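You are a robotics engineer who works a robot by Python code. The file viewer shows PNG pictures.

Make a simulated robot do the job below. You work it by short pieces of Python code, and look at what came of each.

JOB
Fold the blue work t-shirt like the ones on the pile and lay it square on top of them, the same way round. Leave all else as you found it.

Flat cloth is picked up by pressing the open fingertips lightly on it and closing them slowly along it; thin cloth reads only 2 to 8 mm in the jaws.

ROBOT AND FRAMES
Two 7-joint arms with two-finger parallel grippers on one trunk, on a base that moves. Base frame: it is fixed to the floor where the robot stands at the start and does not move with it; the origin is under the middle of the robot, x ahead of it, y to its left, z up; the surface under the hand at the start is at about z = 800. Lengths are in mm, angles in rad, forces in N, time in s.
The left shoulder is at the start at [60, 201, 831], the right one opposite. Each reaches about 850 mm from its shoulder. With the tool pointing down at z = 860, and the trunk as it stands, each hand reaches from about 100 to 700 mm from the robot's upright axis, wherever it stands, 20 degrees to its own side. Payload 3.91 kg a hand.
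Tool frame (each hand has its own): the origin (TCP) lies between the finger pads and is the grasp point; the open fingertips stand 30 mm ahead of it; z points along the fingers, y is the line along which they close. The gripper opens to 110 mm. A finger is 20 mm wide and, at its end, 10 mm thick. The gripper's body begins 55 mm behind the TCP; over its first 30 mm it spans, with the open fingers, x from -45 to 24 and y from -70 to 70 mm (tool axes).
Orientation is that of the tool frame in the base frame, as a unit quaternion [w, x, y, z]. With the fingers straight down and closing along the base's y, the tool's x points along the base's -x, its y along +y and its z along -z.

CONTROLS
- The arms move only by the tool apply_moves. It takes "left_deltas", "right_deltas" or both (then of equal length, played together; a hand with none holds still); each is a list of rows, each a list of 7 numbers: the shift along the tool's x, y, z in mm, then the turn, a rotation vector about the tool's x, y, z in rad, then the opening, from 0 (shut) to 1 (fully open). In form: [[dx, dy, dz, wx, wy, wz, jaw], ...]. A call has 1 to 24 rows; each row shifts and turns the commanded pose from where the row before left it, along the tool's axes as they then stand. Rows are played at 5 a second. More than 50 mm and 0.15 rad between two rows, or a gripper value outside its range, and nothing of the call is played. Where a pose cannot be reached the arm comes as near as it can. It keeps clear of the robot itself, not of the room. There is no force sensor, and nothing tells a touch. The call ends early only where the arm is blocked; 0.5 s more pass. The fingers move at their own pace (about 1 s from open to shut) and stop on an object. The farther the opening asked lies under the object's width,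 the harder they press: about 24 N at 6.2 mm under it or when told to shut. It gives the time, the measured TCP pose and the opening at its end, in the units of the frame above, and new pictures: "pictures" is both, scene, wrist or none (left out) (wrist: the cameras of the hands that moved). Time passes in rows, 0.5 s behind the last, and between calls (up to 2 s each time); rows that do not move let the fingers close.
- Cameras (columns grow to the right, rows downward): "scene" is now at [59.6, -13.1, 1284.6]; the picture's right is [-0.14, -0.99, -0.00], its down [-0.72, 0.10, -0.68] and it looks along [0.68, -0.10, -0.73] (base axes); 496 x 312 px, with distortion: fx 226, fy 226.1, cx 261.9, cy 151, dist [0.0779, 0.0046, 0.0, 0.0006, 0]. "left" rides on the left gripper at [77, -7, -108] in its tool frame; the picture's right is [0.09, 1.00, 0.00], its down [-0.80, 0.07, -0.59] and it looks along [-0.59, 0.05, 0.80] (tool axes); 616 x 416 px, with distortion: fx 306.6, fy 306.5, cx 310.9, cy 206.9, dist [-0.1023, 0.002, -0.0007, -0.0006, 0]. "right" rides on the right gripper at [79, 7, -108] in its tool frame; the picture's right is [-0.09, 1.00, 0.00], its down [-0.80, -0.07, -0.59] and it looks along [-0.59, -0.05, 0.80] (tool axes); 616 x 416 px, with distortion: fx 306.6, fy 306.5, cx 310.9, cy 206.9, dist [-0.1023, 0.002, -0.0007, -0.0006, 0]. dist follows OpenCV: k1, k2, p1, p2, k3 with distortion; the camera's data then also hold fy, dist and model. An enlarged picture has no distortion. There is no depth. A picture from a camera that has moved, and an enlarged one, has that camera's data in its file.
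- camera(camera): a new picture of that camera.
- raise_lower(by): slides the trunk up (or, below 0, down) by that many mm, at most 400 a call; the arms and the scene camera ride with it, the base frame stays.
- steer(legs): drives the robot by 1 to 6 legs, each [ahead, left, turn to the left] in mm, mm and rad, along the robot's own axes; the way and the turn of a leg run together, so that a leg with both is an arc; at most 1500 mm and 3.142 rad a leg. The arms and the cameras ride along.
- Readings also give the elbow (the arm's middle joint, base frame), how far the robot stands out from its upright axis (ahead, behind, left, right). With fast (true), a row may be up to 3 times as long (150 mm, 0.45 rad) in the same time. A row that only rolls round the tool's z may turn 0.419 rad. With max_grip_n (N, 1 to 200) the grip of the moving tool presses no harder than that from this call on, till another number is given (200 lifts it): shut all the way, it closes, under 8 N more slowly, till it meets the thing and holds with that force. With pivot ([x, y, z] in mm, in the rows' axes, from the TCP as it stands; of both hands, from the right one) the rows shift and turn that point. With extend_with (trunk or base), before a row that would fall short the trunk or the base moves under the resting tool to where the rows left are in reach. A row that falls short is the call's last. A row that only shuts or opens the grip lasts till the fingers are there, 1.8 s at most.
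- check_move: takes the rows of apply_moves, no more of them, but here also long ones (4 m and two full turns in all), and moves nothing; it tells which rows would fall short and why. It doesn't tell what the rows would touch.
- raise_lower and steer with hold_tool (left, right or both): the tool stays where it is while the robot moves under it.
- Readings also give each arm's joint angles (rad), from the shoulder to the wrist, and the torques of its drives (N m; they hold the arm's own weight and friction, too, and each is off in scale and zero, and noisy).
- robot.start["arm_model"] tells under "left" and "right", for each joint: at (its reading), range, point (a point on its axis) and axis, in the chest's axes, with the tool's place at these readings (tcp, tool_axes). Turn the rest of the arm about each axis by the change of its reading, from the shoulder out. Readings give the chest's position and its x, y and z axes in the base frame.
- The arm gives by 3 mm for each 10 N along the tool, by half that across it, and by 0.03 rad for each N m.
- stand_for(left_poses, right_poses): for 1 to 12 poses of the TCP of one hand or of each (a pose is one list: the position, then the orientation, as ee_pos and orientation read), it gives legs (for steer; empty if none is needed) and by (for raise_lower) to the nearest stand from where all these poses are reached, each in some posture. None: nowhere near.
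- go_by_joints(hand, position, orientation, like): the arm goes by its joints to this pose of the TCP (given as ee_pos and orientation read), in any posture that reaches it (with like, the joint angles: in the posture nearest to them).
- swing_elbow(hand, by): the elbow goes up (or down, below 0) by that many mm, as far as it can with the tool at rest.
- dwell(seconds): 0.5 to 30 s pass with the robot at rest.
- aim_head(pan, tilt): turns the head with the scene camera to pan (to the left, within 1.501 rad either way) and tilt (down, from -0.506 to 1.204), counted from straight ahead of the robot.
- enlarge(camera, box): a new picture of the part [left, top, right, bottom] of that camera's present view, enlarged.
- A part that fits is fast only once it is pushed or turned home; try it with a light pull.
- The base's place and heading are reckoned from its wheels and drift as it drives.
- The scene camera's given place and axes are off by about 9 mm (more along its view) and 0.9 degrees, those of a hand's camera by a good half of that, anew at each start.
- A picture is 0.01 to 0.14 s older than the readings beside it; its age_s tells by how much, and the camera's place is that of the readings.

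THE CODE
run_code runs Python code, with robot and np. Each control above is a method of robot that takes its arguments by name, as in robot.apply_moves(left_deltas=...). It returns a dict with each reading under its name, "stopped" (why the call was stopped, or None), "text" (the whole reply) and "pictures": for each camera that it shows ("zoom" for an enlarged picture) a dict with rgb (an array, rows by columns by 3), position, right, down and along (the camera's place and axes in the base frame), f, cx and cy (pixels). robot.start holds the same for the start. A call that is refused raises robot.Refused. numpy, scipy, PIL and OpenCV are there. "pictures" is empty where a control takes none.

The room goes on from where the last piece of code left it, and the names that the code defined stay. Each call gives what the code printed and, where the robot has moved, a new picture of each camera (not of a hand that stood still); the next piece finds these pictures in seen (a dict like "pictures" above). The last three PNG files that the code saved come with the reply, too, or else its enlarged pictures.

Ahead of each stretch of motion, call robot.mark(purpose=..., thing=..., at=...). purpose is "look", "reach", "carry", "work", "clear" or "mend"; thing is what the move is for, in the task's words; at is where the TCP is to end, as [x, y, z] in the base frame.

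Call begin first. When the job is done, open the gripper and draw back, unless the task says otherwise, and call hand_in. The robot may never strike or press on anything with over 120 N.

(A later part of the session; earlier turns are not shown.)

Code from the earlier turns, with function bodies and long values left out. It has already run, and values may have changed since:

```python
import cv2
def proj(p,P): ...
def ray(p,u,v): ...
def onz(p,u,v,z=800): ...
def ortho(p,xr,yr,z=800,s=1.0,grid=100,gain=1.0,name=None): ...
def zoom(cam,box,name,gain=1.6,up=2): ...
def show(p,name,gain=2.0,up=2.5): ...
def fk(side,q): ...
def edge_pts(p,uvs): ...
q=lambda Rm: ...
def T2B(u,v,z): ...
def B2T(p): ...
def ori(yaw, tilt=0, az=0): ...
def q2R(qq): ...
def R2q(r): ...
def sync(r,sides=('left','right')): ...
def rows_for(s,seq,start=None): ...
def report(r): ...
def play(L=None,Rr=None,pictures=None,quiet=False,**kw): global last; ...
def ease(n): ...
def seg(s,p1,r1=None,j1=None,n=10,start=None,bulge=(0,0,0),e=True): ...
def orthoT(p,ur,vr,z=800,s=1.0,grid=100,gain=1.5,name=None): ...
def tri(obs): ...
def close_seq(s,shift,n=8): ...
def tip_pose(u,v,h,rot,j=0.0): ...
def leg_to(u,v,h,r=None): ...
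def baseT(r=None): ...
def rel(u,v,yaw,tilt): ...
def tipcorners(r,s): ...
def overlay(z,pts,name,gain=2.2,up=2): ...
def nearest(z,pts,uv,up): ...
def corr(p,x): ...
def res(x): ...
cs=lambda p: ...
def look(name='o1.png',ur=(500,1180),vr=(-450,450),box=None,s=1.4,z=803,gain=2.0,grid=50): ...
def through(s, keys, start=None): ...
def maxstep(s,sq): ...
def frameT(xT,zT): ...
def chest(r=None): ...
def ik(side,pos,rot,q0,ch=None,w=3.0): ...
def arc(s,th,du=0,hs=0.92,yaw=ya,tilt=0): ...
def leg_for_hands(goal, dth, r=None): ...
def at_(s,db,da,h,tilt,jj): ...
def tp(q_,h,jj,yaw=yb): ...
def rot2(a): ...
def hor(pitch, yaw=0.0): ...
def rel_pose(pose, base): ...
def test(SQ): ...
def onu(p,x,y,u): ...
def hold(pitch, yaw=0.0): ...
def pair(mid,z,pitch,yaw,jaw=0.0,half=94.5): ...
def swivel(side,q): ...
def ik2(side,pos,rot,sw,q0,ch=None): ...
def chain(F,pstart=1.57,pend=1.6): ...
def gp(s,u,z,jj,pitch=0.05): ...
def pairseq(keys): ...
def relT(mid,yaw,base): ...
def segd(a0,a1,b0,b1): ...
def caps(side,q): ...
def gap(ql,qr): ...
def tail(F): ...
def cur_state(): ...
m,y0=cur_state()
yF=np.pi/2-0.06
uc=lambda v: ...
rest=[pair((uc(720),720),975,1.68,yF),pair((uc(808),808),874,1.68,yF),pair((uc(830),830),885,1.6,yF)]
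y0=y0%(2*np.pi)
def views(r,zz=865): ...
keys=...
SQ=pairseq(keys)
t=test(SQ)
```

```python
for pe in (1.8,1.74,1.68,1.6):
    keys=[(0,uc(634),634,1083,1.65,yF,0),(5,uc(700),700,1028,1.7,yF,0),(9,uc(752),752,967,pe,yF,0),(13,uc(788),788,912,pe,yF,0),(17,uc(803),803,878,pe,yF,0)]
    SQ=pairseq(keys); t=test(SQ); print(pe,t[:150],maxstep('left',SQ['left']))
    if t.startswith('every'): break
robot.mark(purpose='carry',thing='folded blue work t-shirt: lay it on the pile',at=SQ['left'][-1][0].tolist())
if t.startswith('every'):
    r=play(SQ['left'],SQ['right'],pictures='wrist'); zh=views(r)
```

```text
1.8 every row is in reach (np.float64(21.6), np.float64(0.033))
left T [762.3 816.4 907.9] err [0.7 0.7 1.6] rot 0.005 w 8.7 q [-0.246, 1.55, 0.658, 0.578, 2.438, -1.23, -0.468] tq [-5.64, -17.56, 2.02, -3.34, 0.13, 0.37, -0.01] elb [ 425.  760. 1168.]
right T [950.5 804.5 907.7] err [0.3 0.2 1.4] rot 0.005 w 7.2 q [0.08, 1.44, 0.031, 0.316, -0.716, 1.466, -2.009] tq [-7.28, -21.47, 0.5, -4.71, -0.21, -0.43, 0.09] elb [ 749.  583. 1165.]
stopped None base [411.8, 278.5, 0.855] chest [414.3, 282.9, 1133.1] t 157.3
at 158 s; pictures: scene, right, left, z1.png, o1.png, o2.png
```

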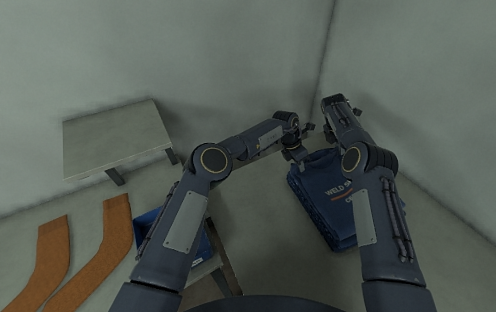

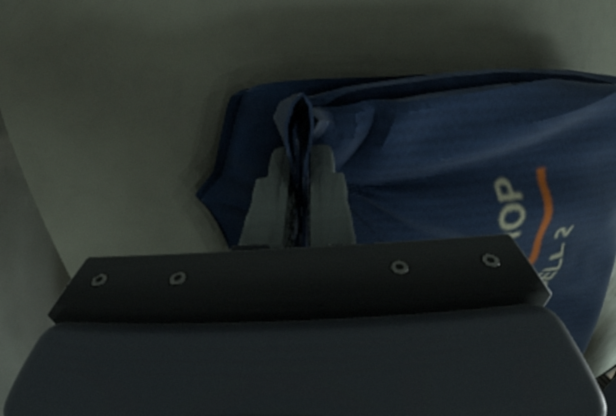

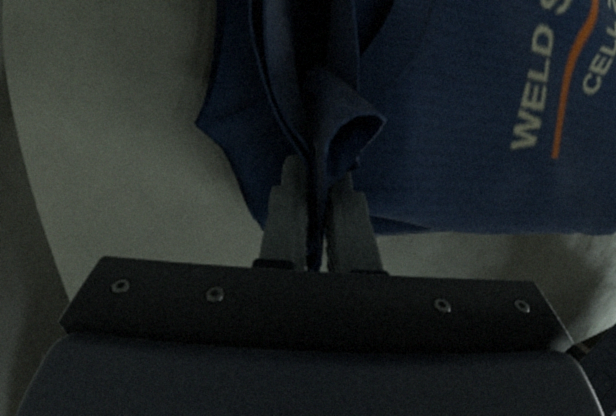

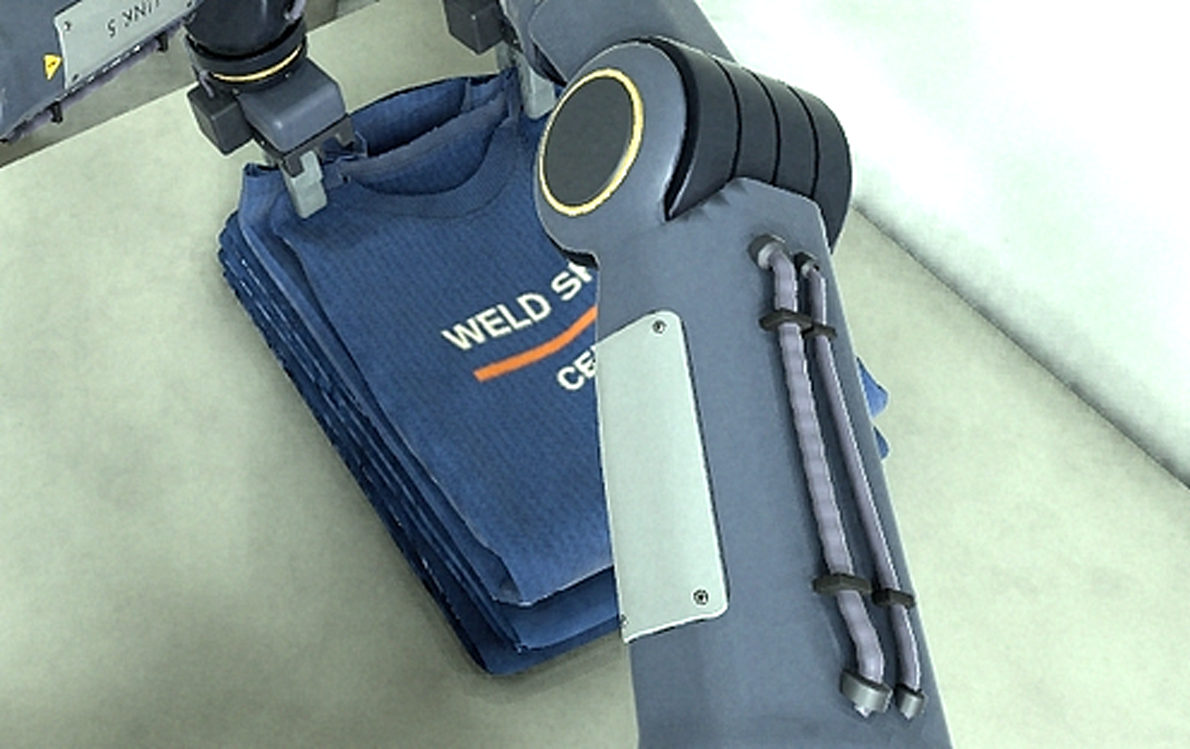

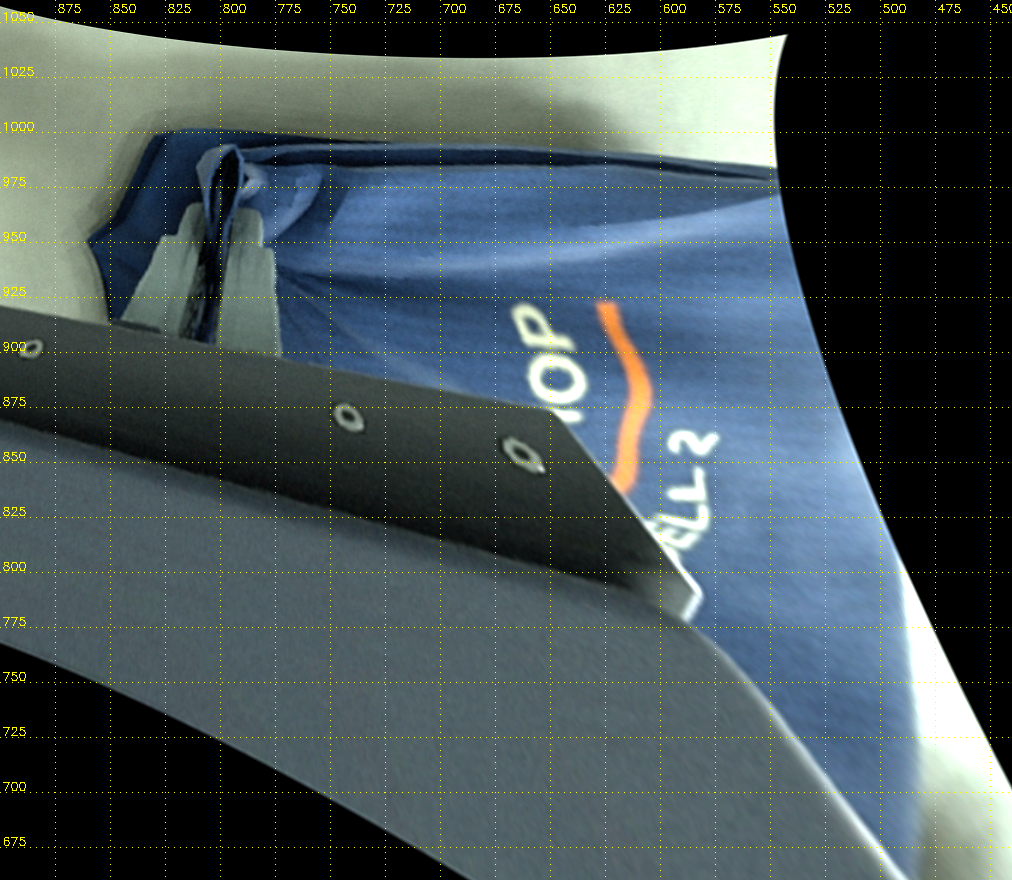

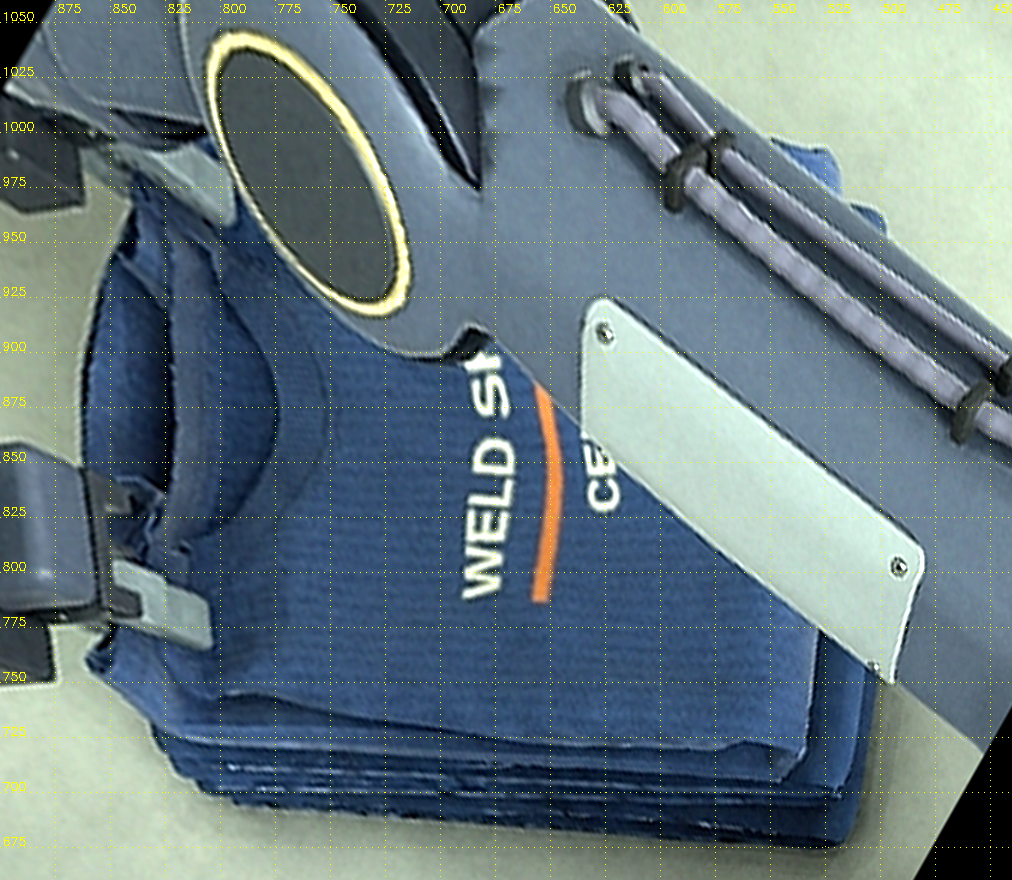

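```python
keys=[(0,uc(803),803,878,1.8,yF,0.05),(2,uc(803),803,883,1.8,yF,0.16),(5,uc(805),805,887,1.78,yF,0.45),(9,uc(812),812,892,1.72,yF,0.85)]
SQ=pairseq(keys); t=test(SQ); print(t[:200])
robot.mark(purpose='clear',thing='folded blue work t-shirt on the pile',at=SQ['left'][-1][0].tolist())
if t.startswith('every'):
    r=play(SQ['left'],SQ['right'],pictures='wrist'); zh=views(r,870)
```

```text
every row is in reach
left T [762.7 822.9 921.3] err [0.6 0.5 0.6] rot 0.002 w 93.9 q [-0.253, 1.496, 0.63, 0.648, 2.395, -1.182, -0.424] tq [-5.29, -18.45, 2.53, -3.88, 0.16, 0.39, 0.06] elb [ 421.  761. 1186.]
right T [951.2 810.2 920.8] err [ 0.5 -0.9  0.1] rot 0.004 w 93.5 q [0.084, 1.349, 0.044, 0.454, -0.702, 1.368, -1.953] tq [-7.47, -22.7, 0.58, -5.54, -0.44, -0.15, 0.03] elb [ 756.  574. 1194.]
stopped None base [411.8, 278.5, 0.855] chest [414.6, 282.9, 1133.0] t 162.7
at 163 s; pictures: scene, right, left, z1.png, o1.png, o2.png
```

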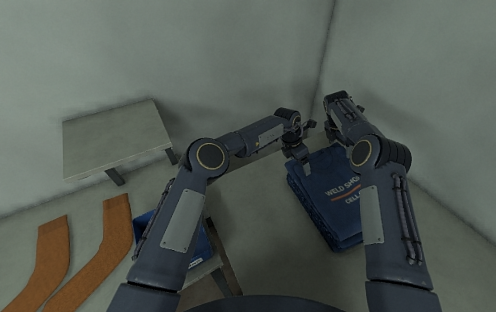

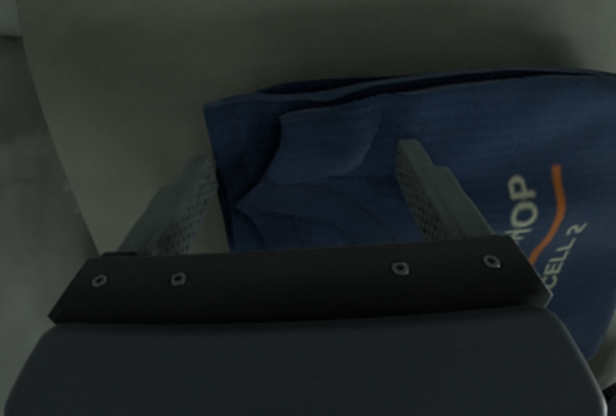

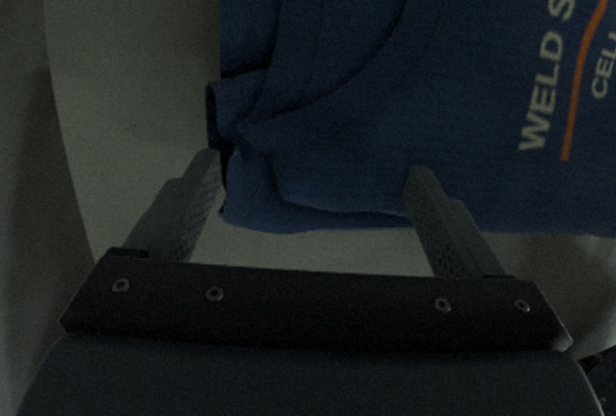

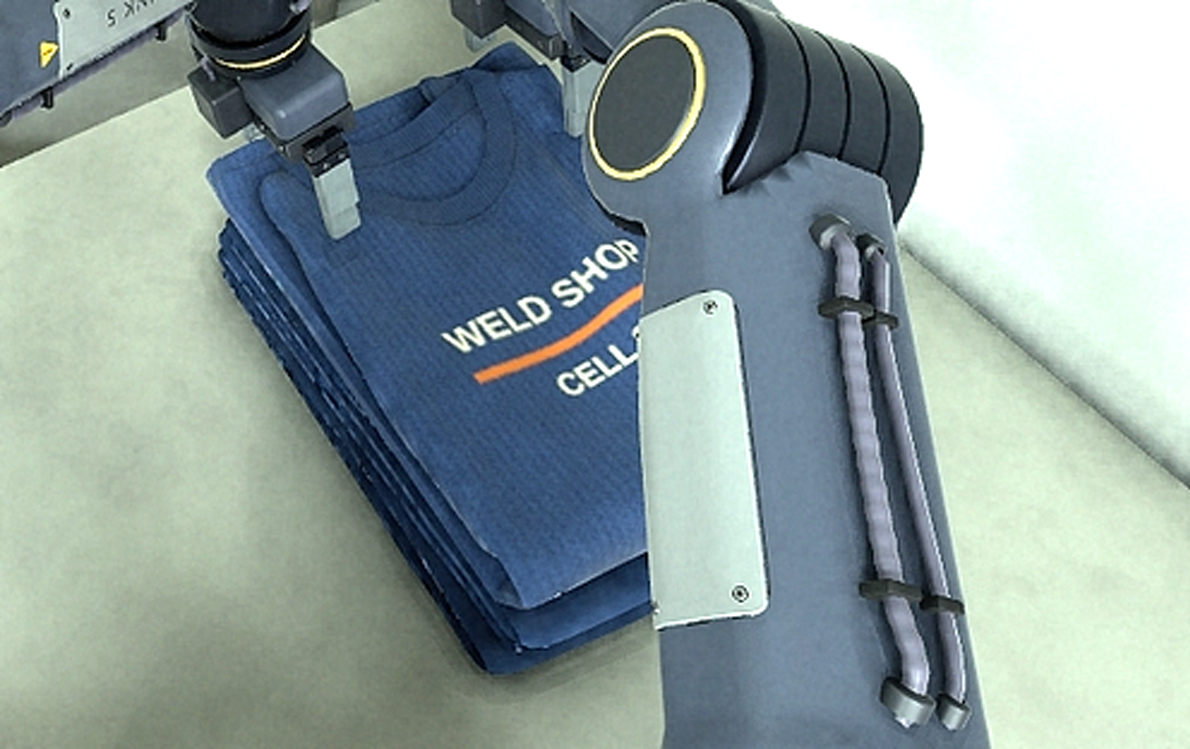

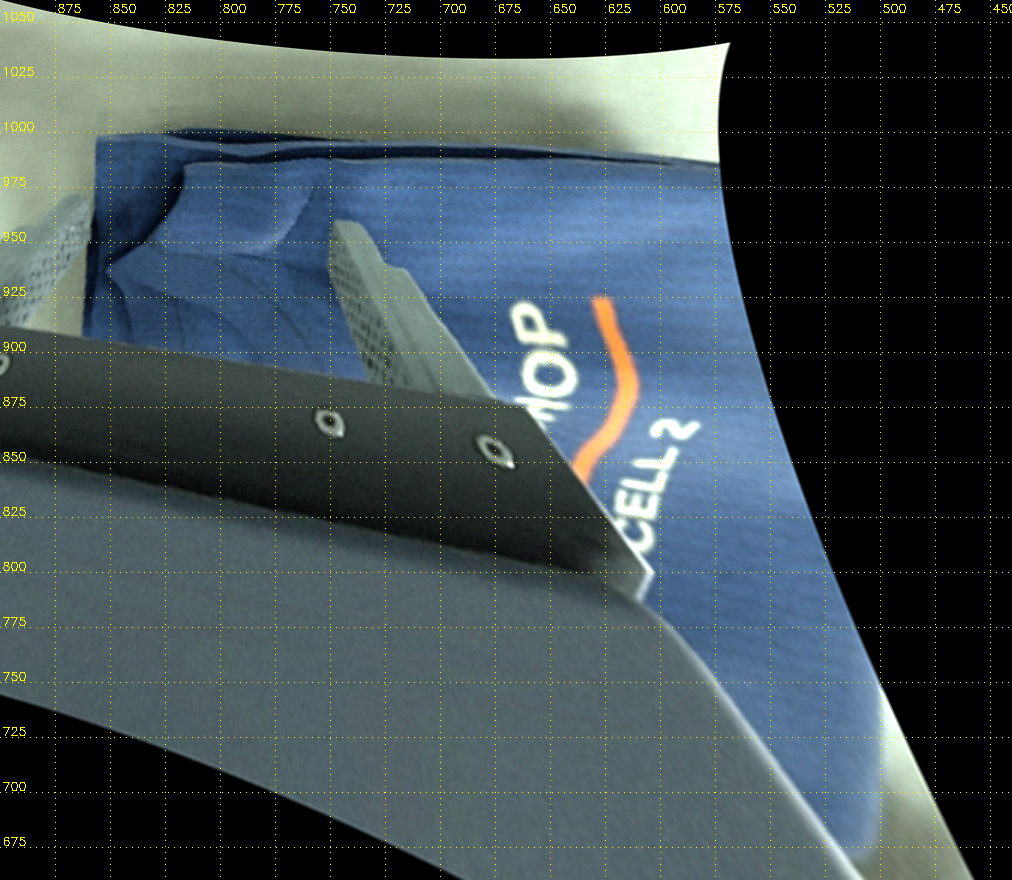

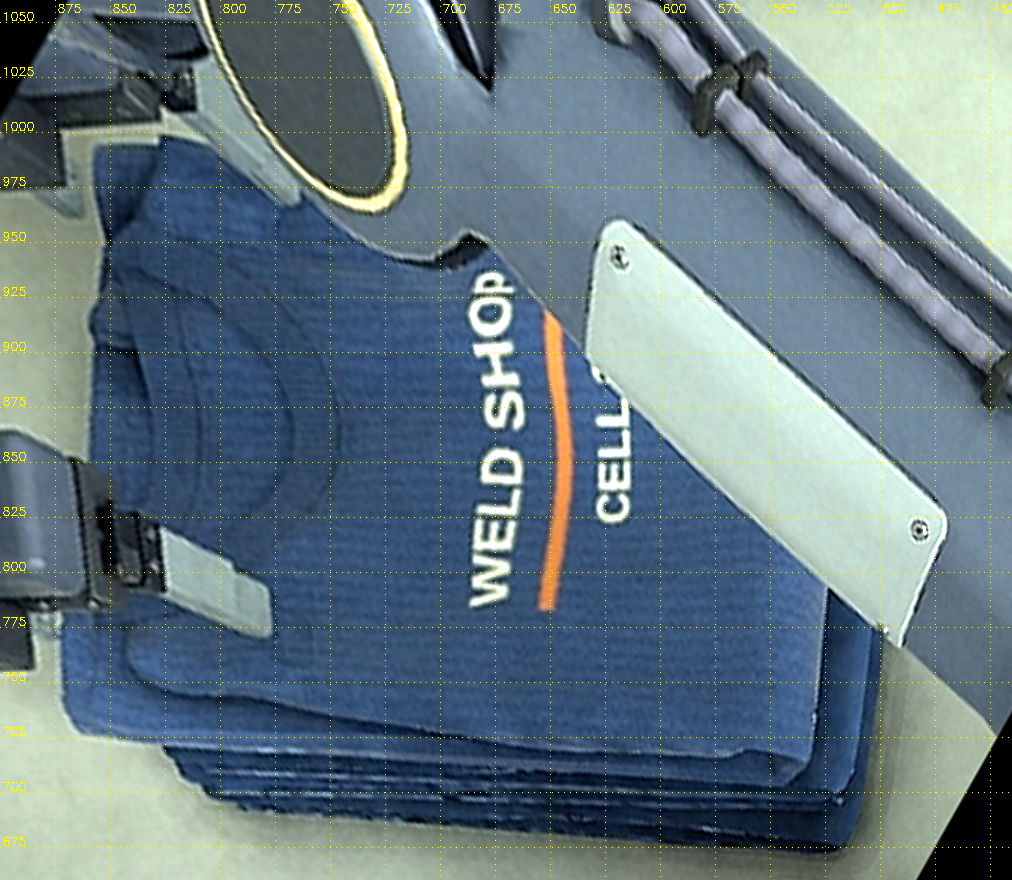

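```python
SQ={}
up=pair((uc(815),815),935,1.62,yF,1.0)
SQ['left']=through('left',[(3,up['left']),(12,(T2B(640,790,1085),hold(1.57,yF-0.15),1.0))])
SQ['right']=through('right',[(3,up['right']),(12,(T2B(905,560,1110),hold(1.57,yF-0.15),1.0))])
t=test(SQ); print(t[:300],maxstep('left',SQ['left']),maxstep('right',SQ['right']))
robot.mark(purpose='clear',thing='folded blue work t-shirt on the pile',at=SQ['left'][-1][0].tolist())
if t.startswith('every') and maxstep('right',SQ['right'])[0]<50:
    r=play(SQ['left'],SQ['right'],pictures='wrist'); zh=views(r,878)
```

```text
every row is in reach (np.float64(27.0), np.float64(0.033)) (np.float64(51.1), np.float64(0.033))
at 163 s; pictures: scene
```

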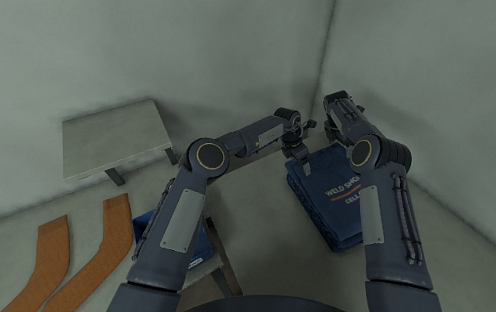

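```python
SQ['left']=through('left',[(3,up['left']),(14,(T2B(640,790,1085),hold(1.57,yF-0.15),1.0))])
SQ['right']=through('right',[(3,up['right']),(14,(T2B(905,560,1110),hold(1.57,yF-0.15),1.0))])
t=test(SQ); print(t[:300],maxstep('left',SQ['left']),maxstep('right',SQ['right']))
if t.startswith('every') and maxstep('right',SQ['right'])[0]<50:
    r=play(SQ['left'],SQ['right'],pictures='wrist'); zh=views(r,878)
```

```text
every row is in reach (np.float64(21.7), np.float64(0.033)) (np.float64(42.1), np.float64(0.033))
left T [ 640.2  788.9 1086.5] err [ 0.2 -1.1  1.5] rot 0.004 w 109.8 q [-0.101, 0.887, 0.691, 1.349, 2.414, -1.155, -0.354] tq [-4.52, -14.12, 3.9, -5.17, -0.01, 0.4, 0.05] elb [ 285.  762. 1343.]
right T [ 905.4  558.3 1110.6] err [ 0.4 -1.7  0.6] rot 0.005 w 109.4 q [0.229, 0.26, 0.051, 1.681, -0.658, 1.098, -1.791] tq [-3.65, -11.13, 2.41, -5.61, -0.32, -0.14, 0.05] elb [ 705.  322. 1434.]
stopped None base [411.8, 278.5, 0.855] chest [413.7, 282.1, 1133.2] t 166.5
at 167 s; pictures: scene, right, left, z1.png, o1.png, o2.png
```

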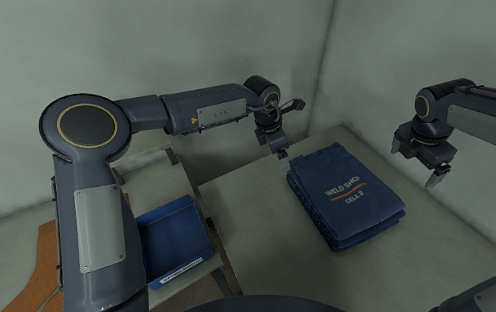

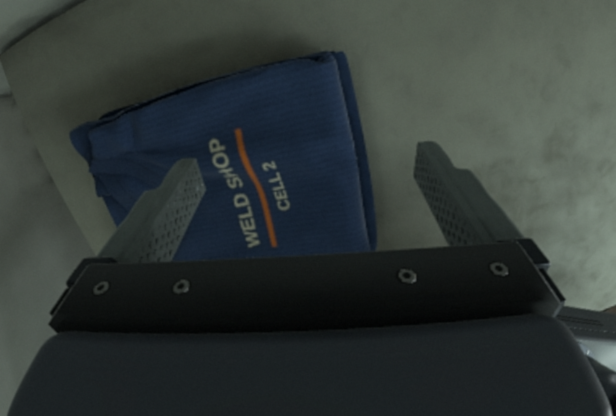

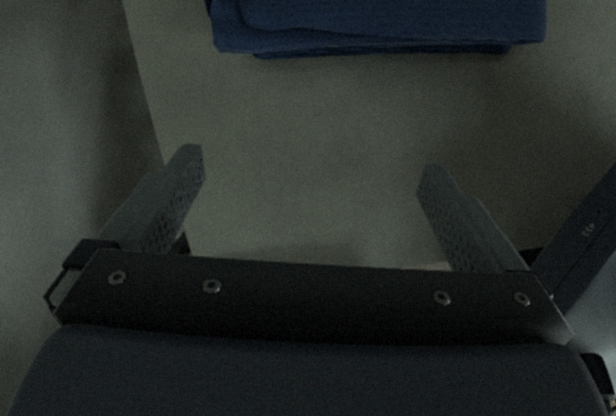

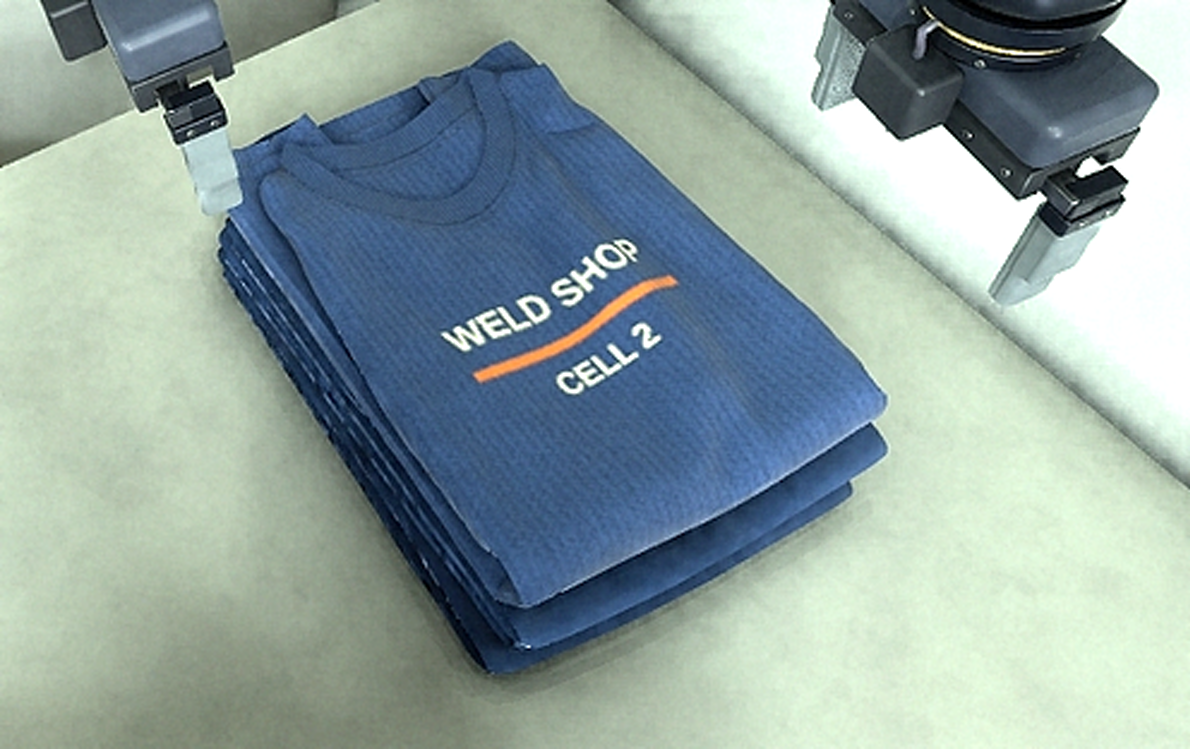

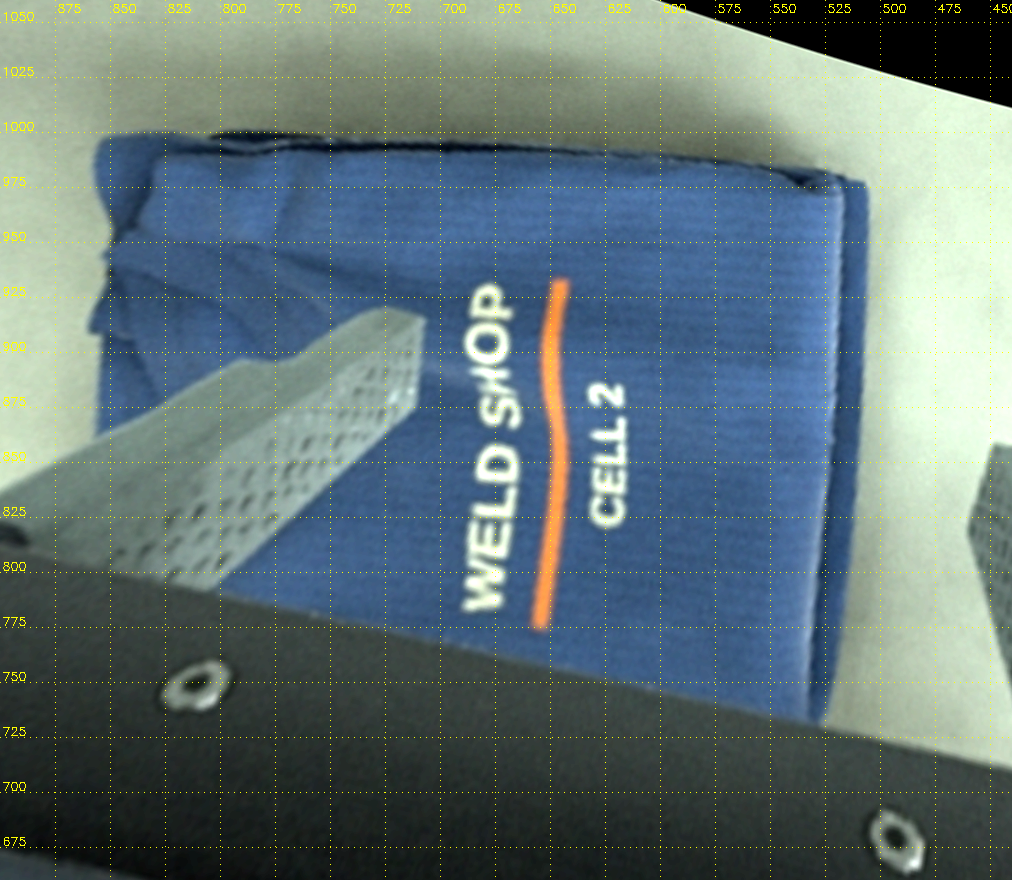

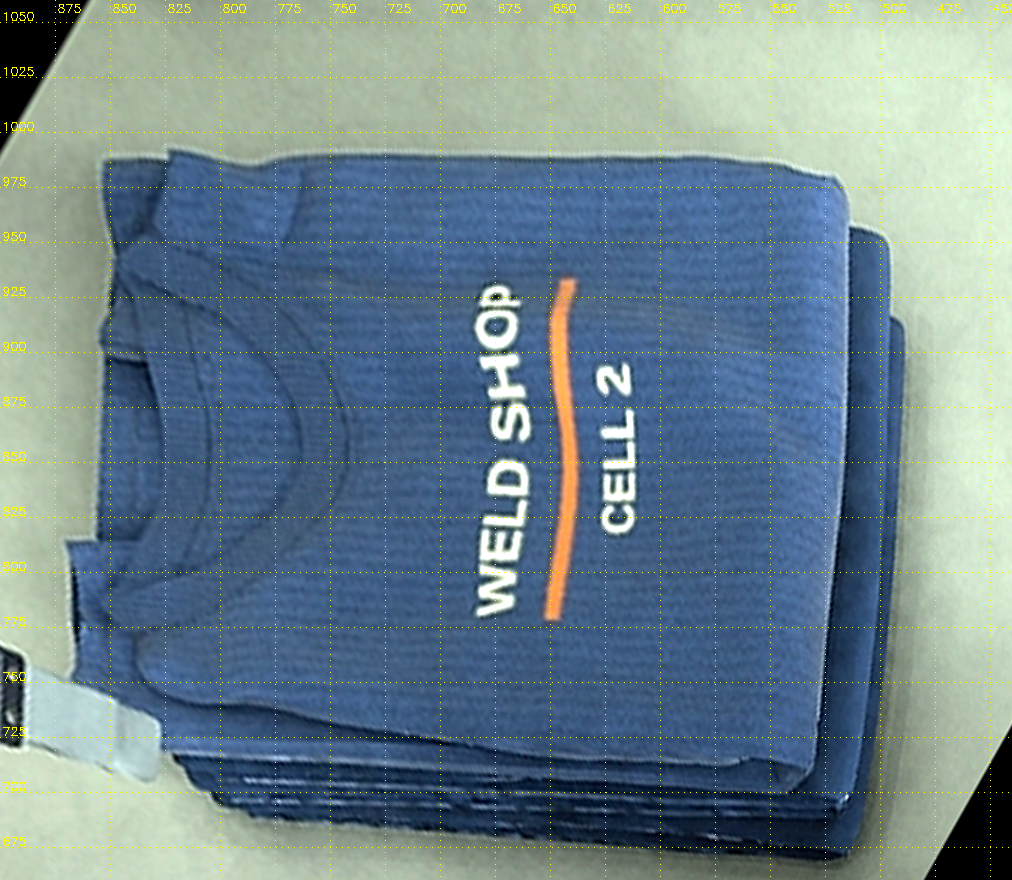

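```python
zR=robot.enlarge(camera='right',box=[60,40,390,262])['pictures']['zoom']
zS=cs(robot.enlarge(camera='scene',box=[280,138,412,256])['pictures']['zoom'])
def orange_line(p):
    im=p['rgb'].astype(float); mk=(im[...,0]>1.35*im[...,2])&(im[...,0]>1.25*im[...,1])&(im[...,0]>50)
    n,lab,st,_=cv2.connectedComponentsWithStats(mk.astype(np.uint8)); k=1+np.argmax(st[1:,4]); ys,xs=np.nonzero(lab==k)
    P=np.stack([xs,ys],1).astype(float); c=P.mean(0); d=np.linalg.svd(P-c,full_matrices=False)[2][0]; t=(P-c)@d
    e=np.linspace(t.min(),t.max(),41); return np.array([P[(t>=a)&(t<=b)].mean(0) for a,b in zip(e[:-1],e[1:])])
lR,lS=orange_line(zR),orange_line(zS)
for a in (lR[0],lR[-1]):
    print(min((tri([(zR,*a),(zS,*b)]) for b in (lS[0],lS[-1])),key=lambda x:x[1][0]))
# height map by plane sweep between the two cameras
zs_=np.arange(860,912,2.0); sc_=[]
for z_ in zs_:
    a=orthoT(zR,(740,960),(590,720),z=z_,s=1.5,grid=0,gain=1).astype(np.float32); b=orthoT(zS,(740,960),(590,720),z=z_,s=1.5,grid=0,gain=1).astype(np.float32)
    fa=a[...,0]/(a[...,0].mean()); fb=b[...,0]/(b[...,0].mean())
    row=[]
    for u0 in range(770,935,20):
        r0=int((960-u0-20)*1.5); A_=fa[r0:r0+45]; B_=fb[r0:r0+45]
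        row.append(max(np.corrcoef(A_[:,8:-8].ravel(),B_[:,8+k:B_.shape[1]-8+k].ravel())[0,1] for k in range(-7,8)))
    sc_.append(row)
sc_=np.array(sc_); print([(u0+5,float(zs_[i]),round(float(sc_[i,k]),2)) for k,(u0,i) in enumerate(zip(range(770,935,20),sc_.argmax(0)))])
overlay(zR,np.zeros((0,3)),'z2.png',3,1.8); overlay(zS,np.zeros((0,3)),'z1.png',2.8,2.4)
zl2=zoom('left',[195,0,560,120],'z3.png',4,2)
```

```text
(array([930.7, 643.1, 879. ]), [1.8, 1.8])
(array([778.5, 650.3, 881.9]), [2.4, 2.4])
[(775, 878.0, 0.82), (795, 876.0, 0.92), (815, 876.0, 0.92), (835, 874.0, 0.88), (855, 872.0, 0.79), (875, 884.0, 0.68), (895, 886.0, 0.81), (915, 886.0, 0.76), (935, 880.0, 0.88)]
at 167 s; pictures: z2.png, z1.png, z3.png
```

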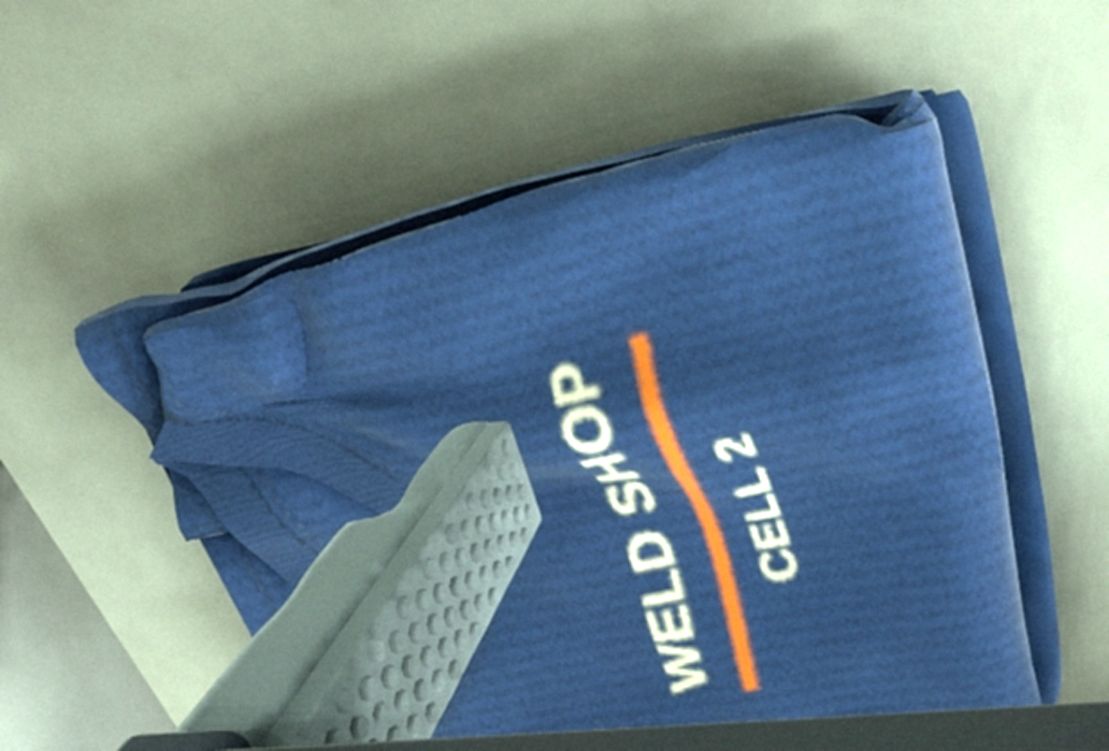

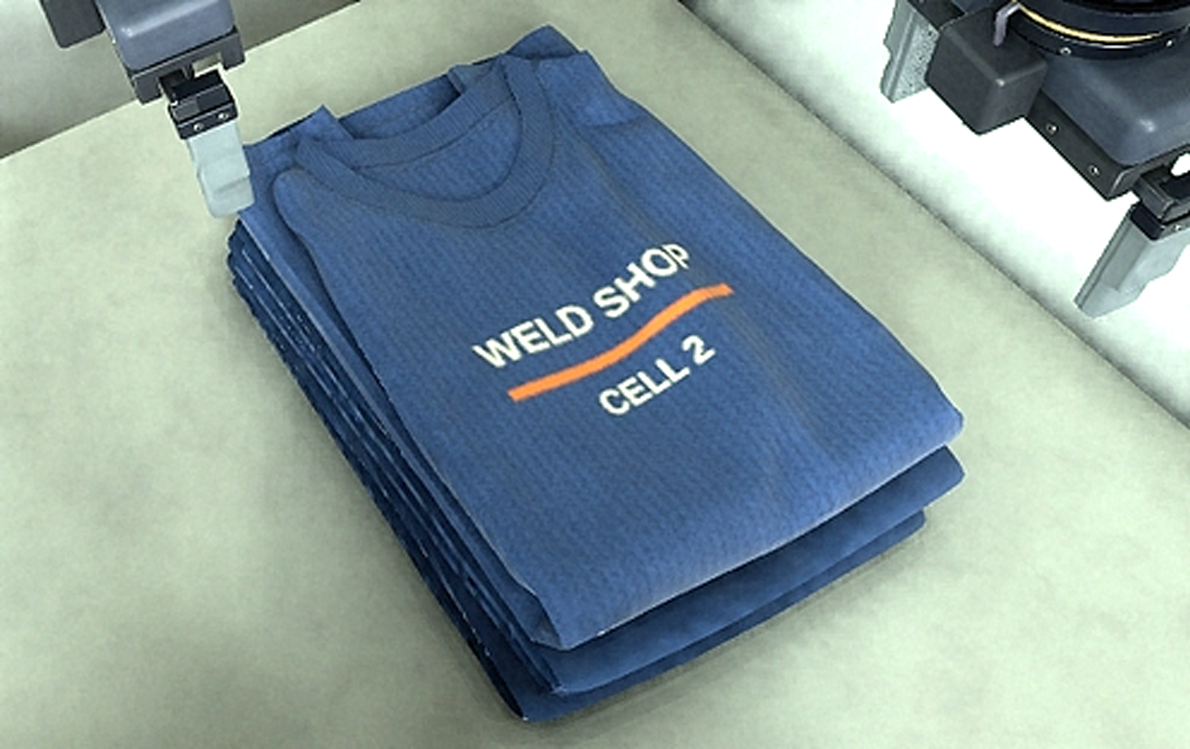

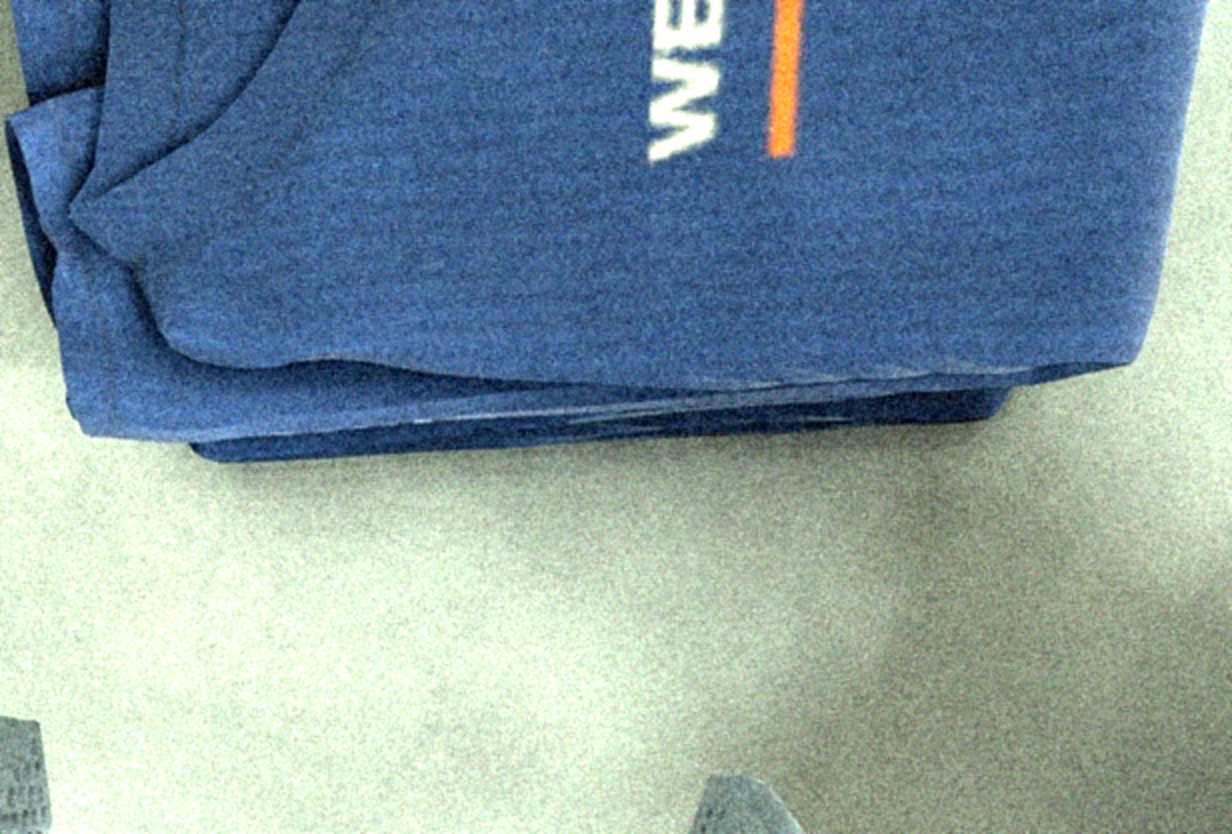

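Request:
hand_in()

```text
Handed in.
```

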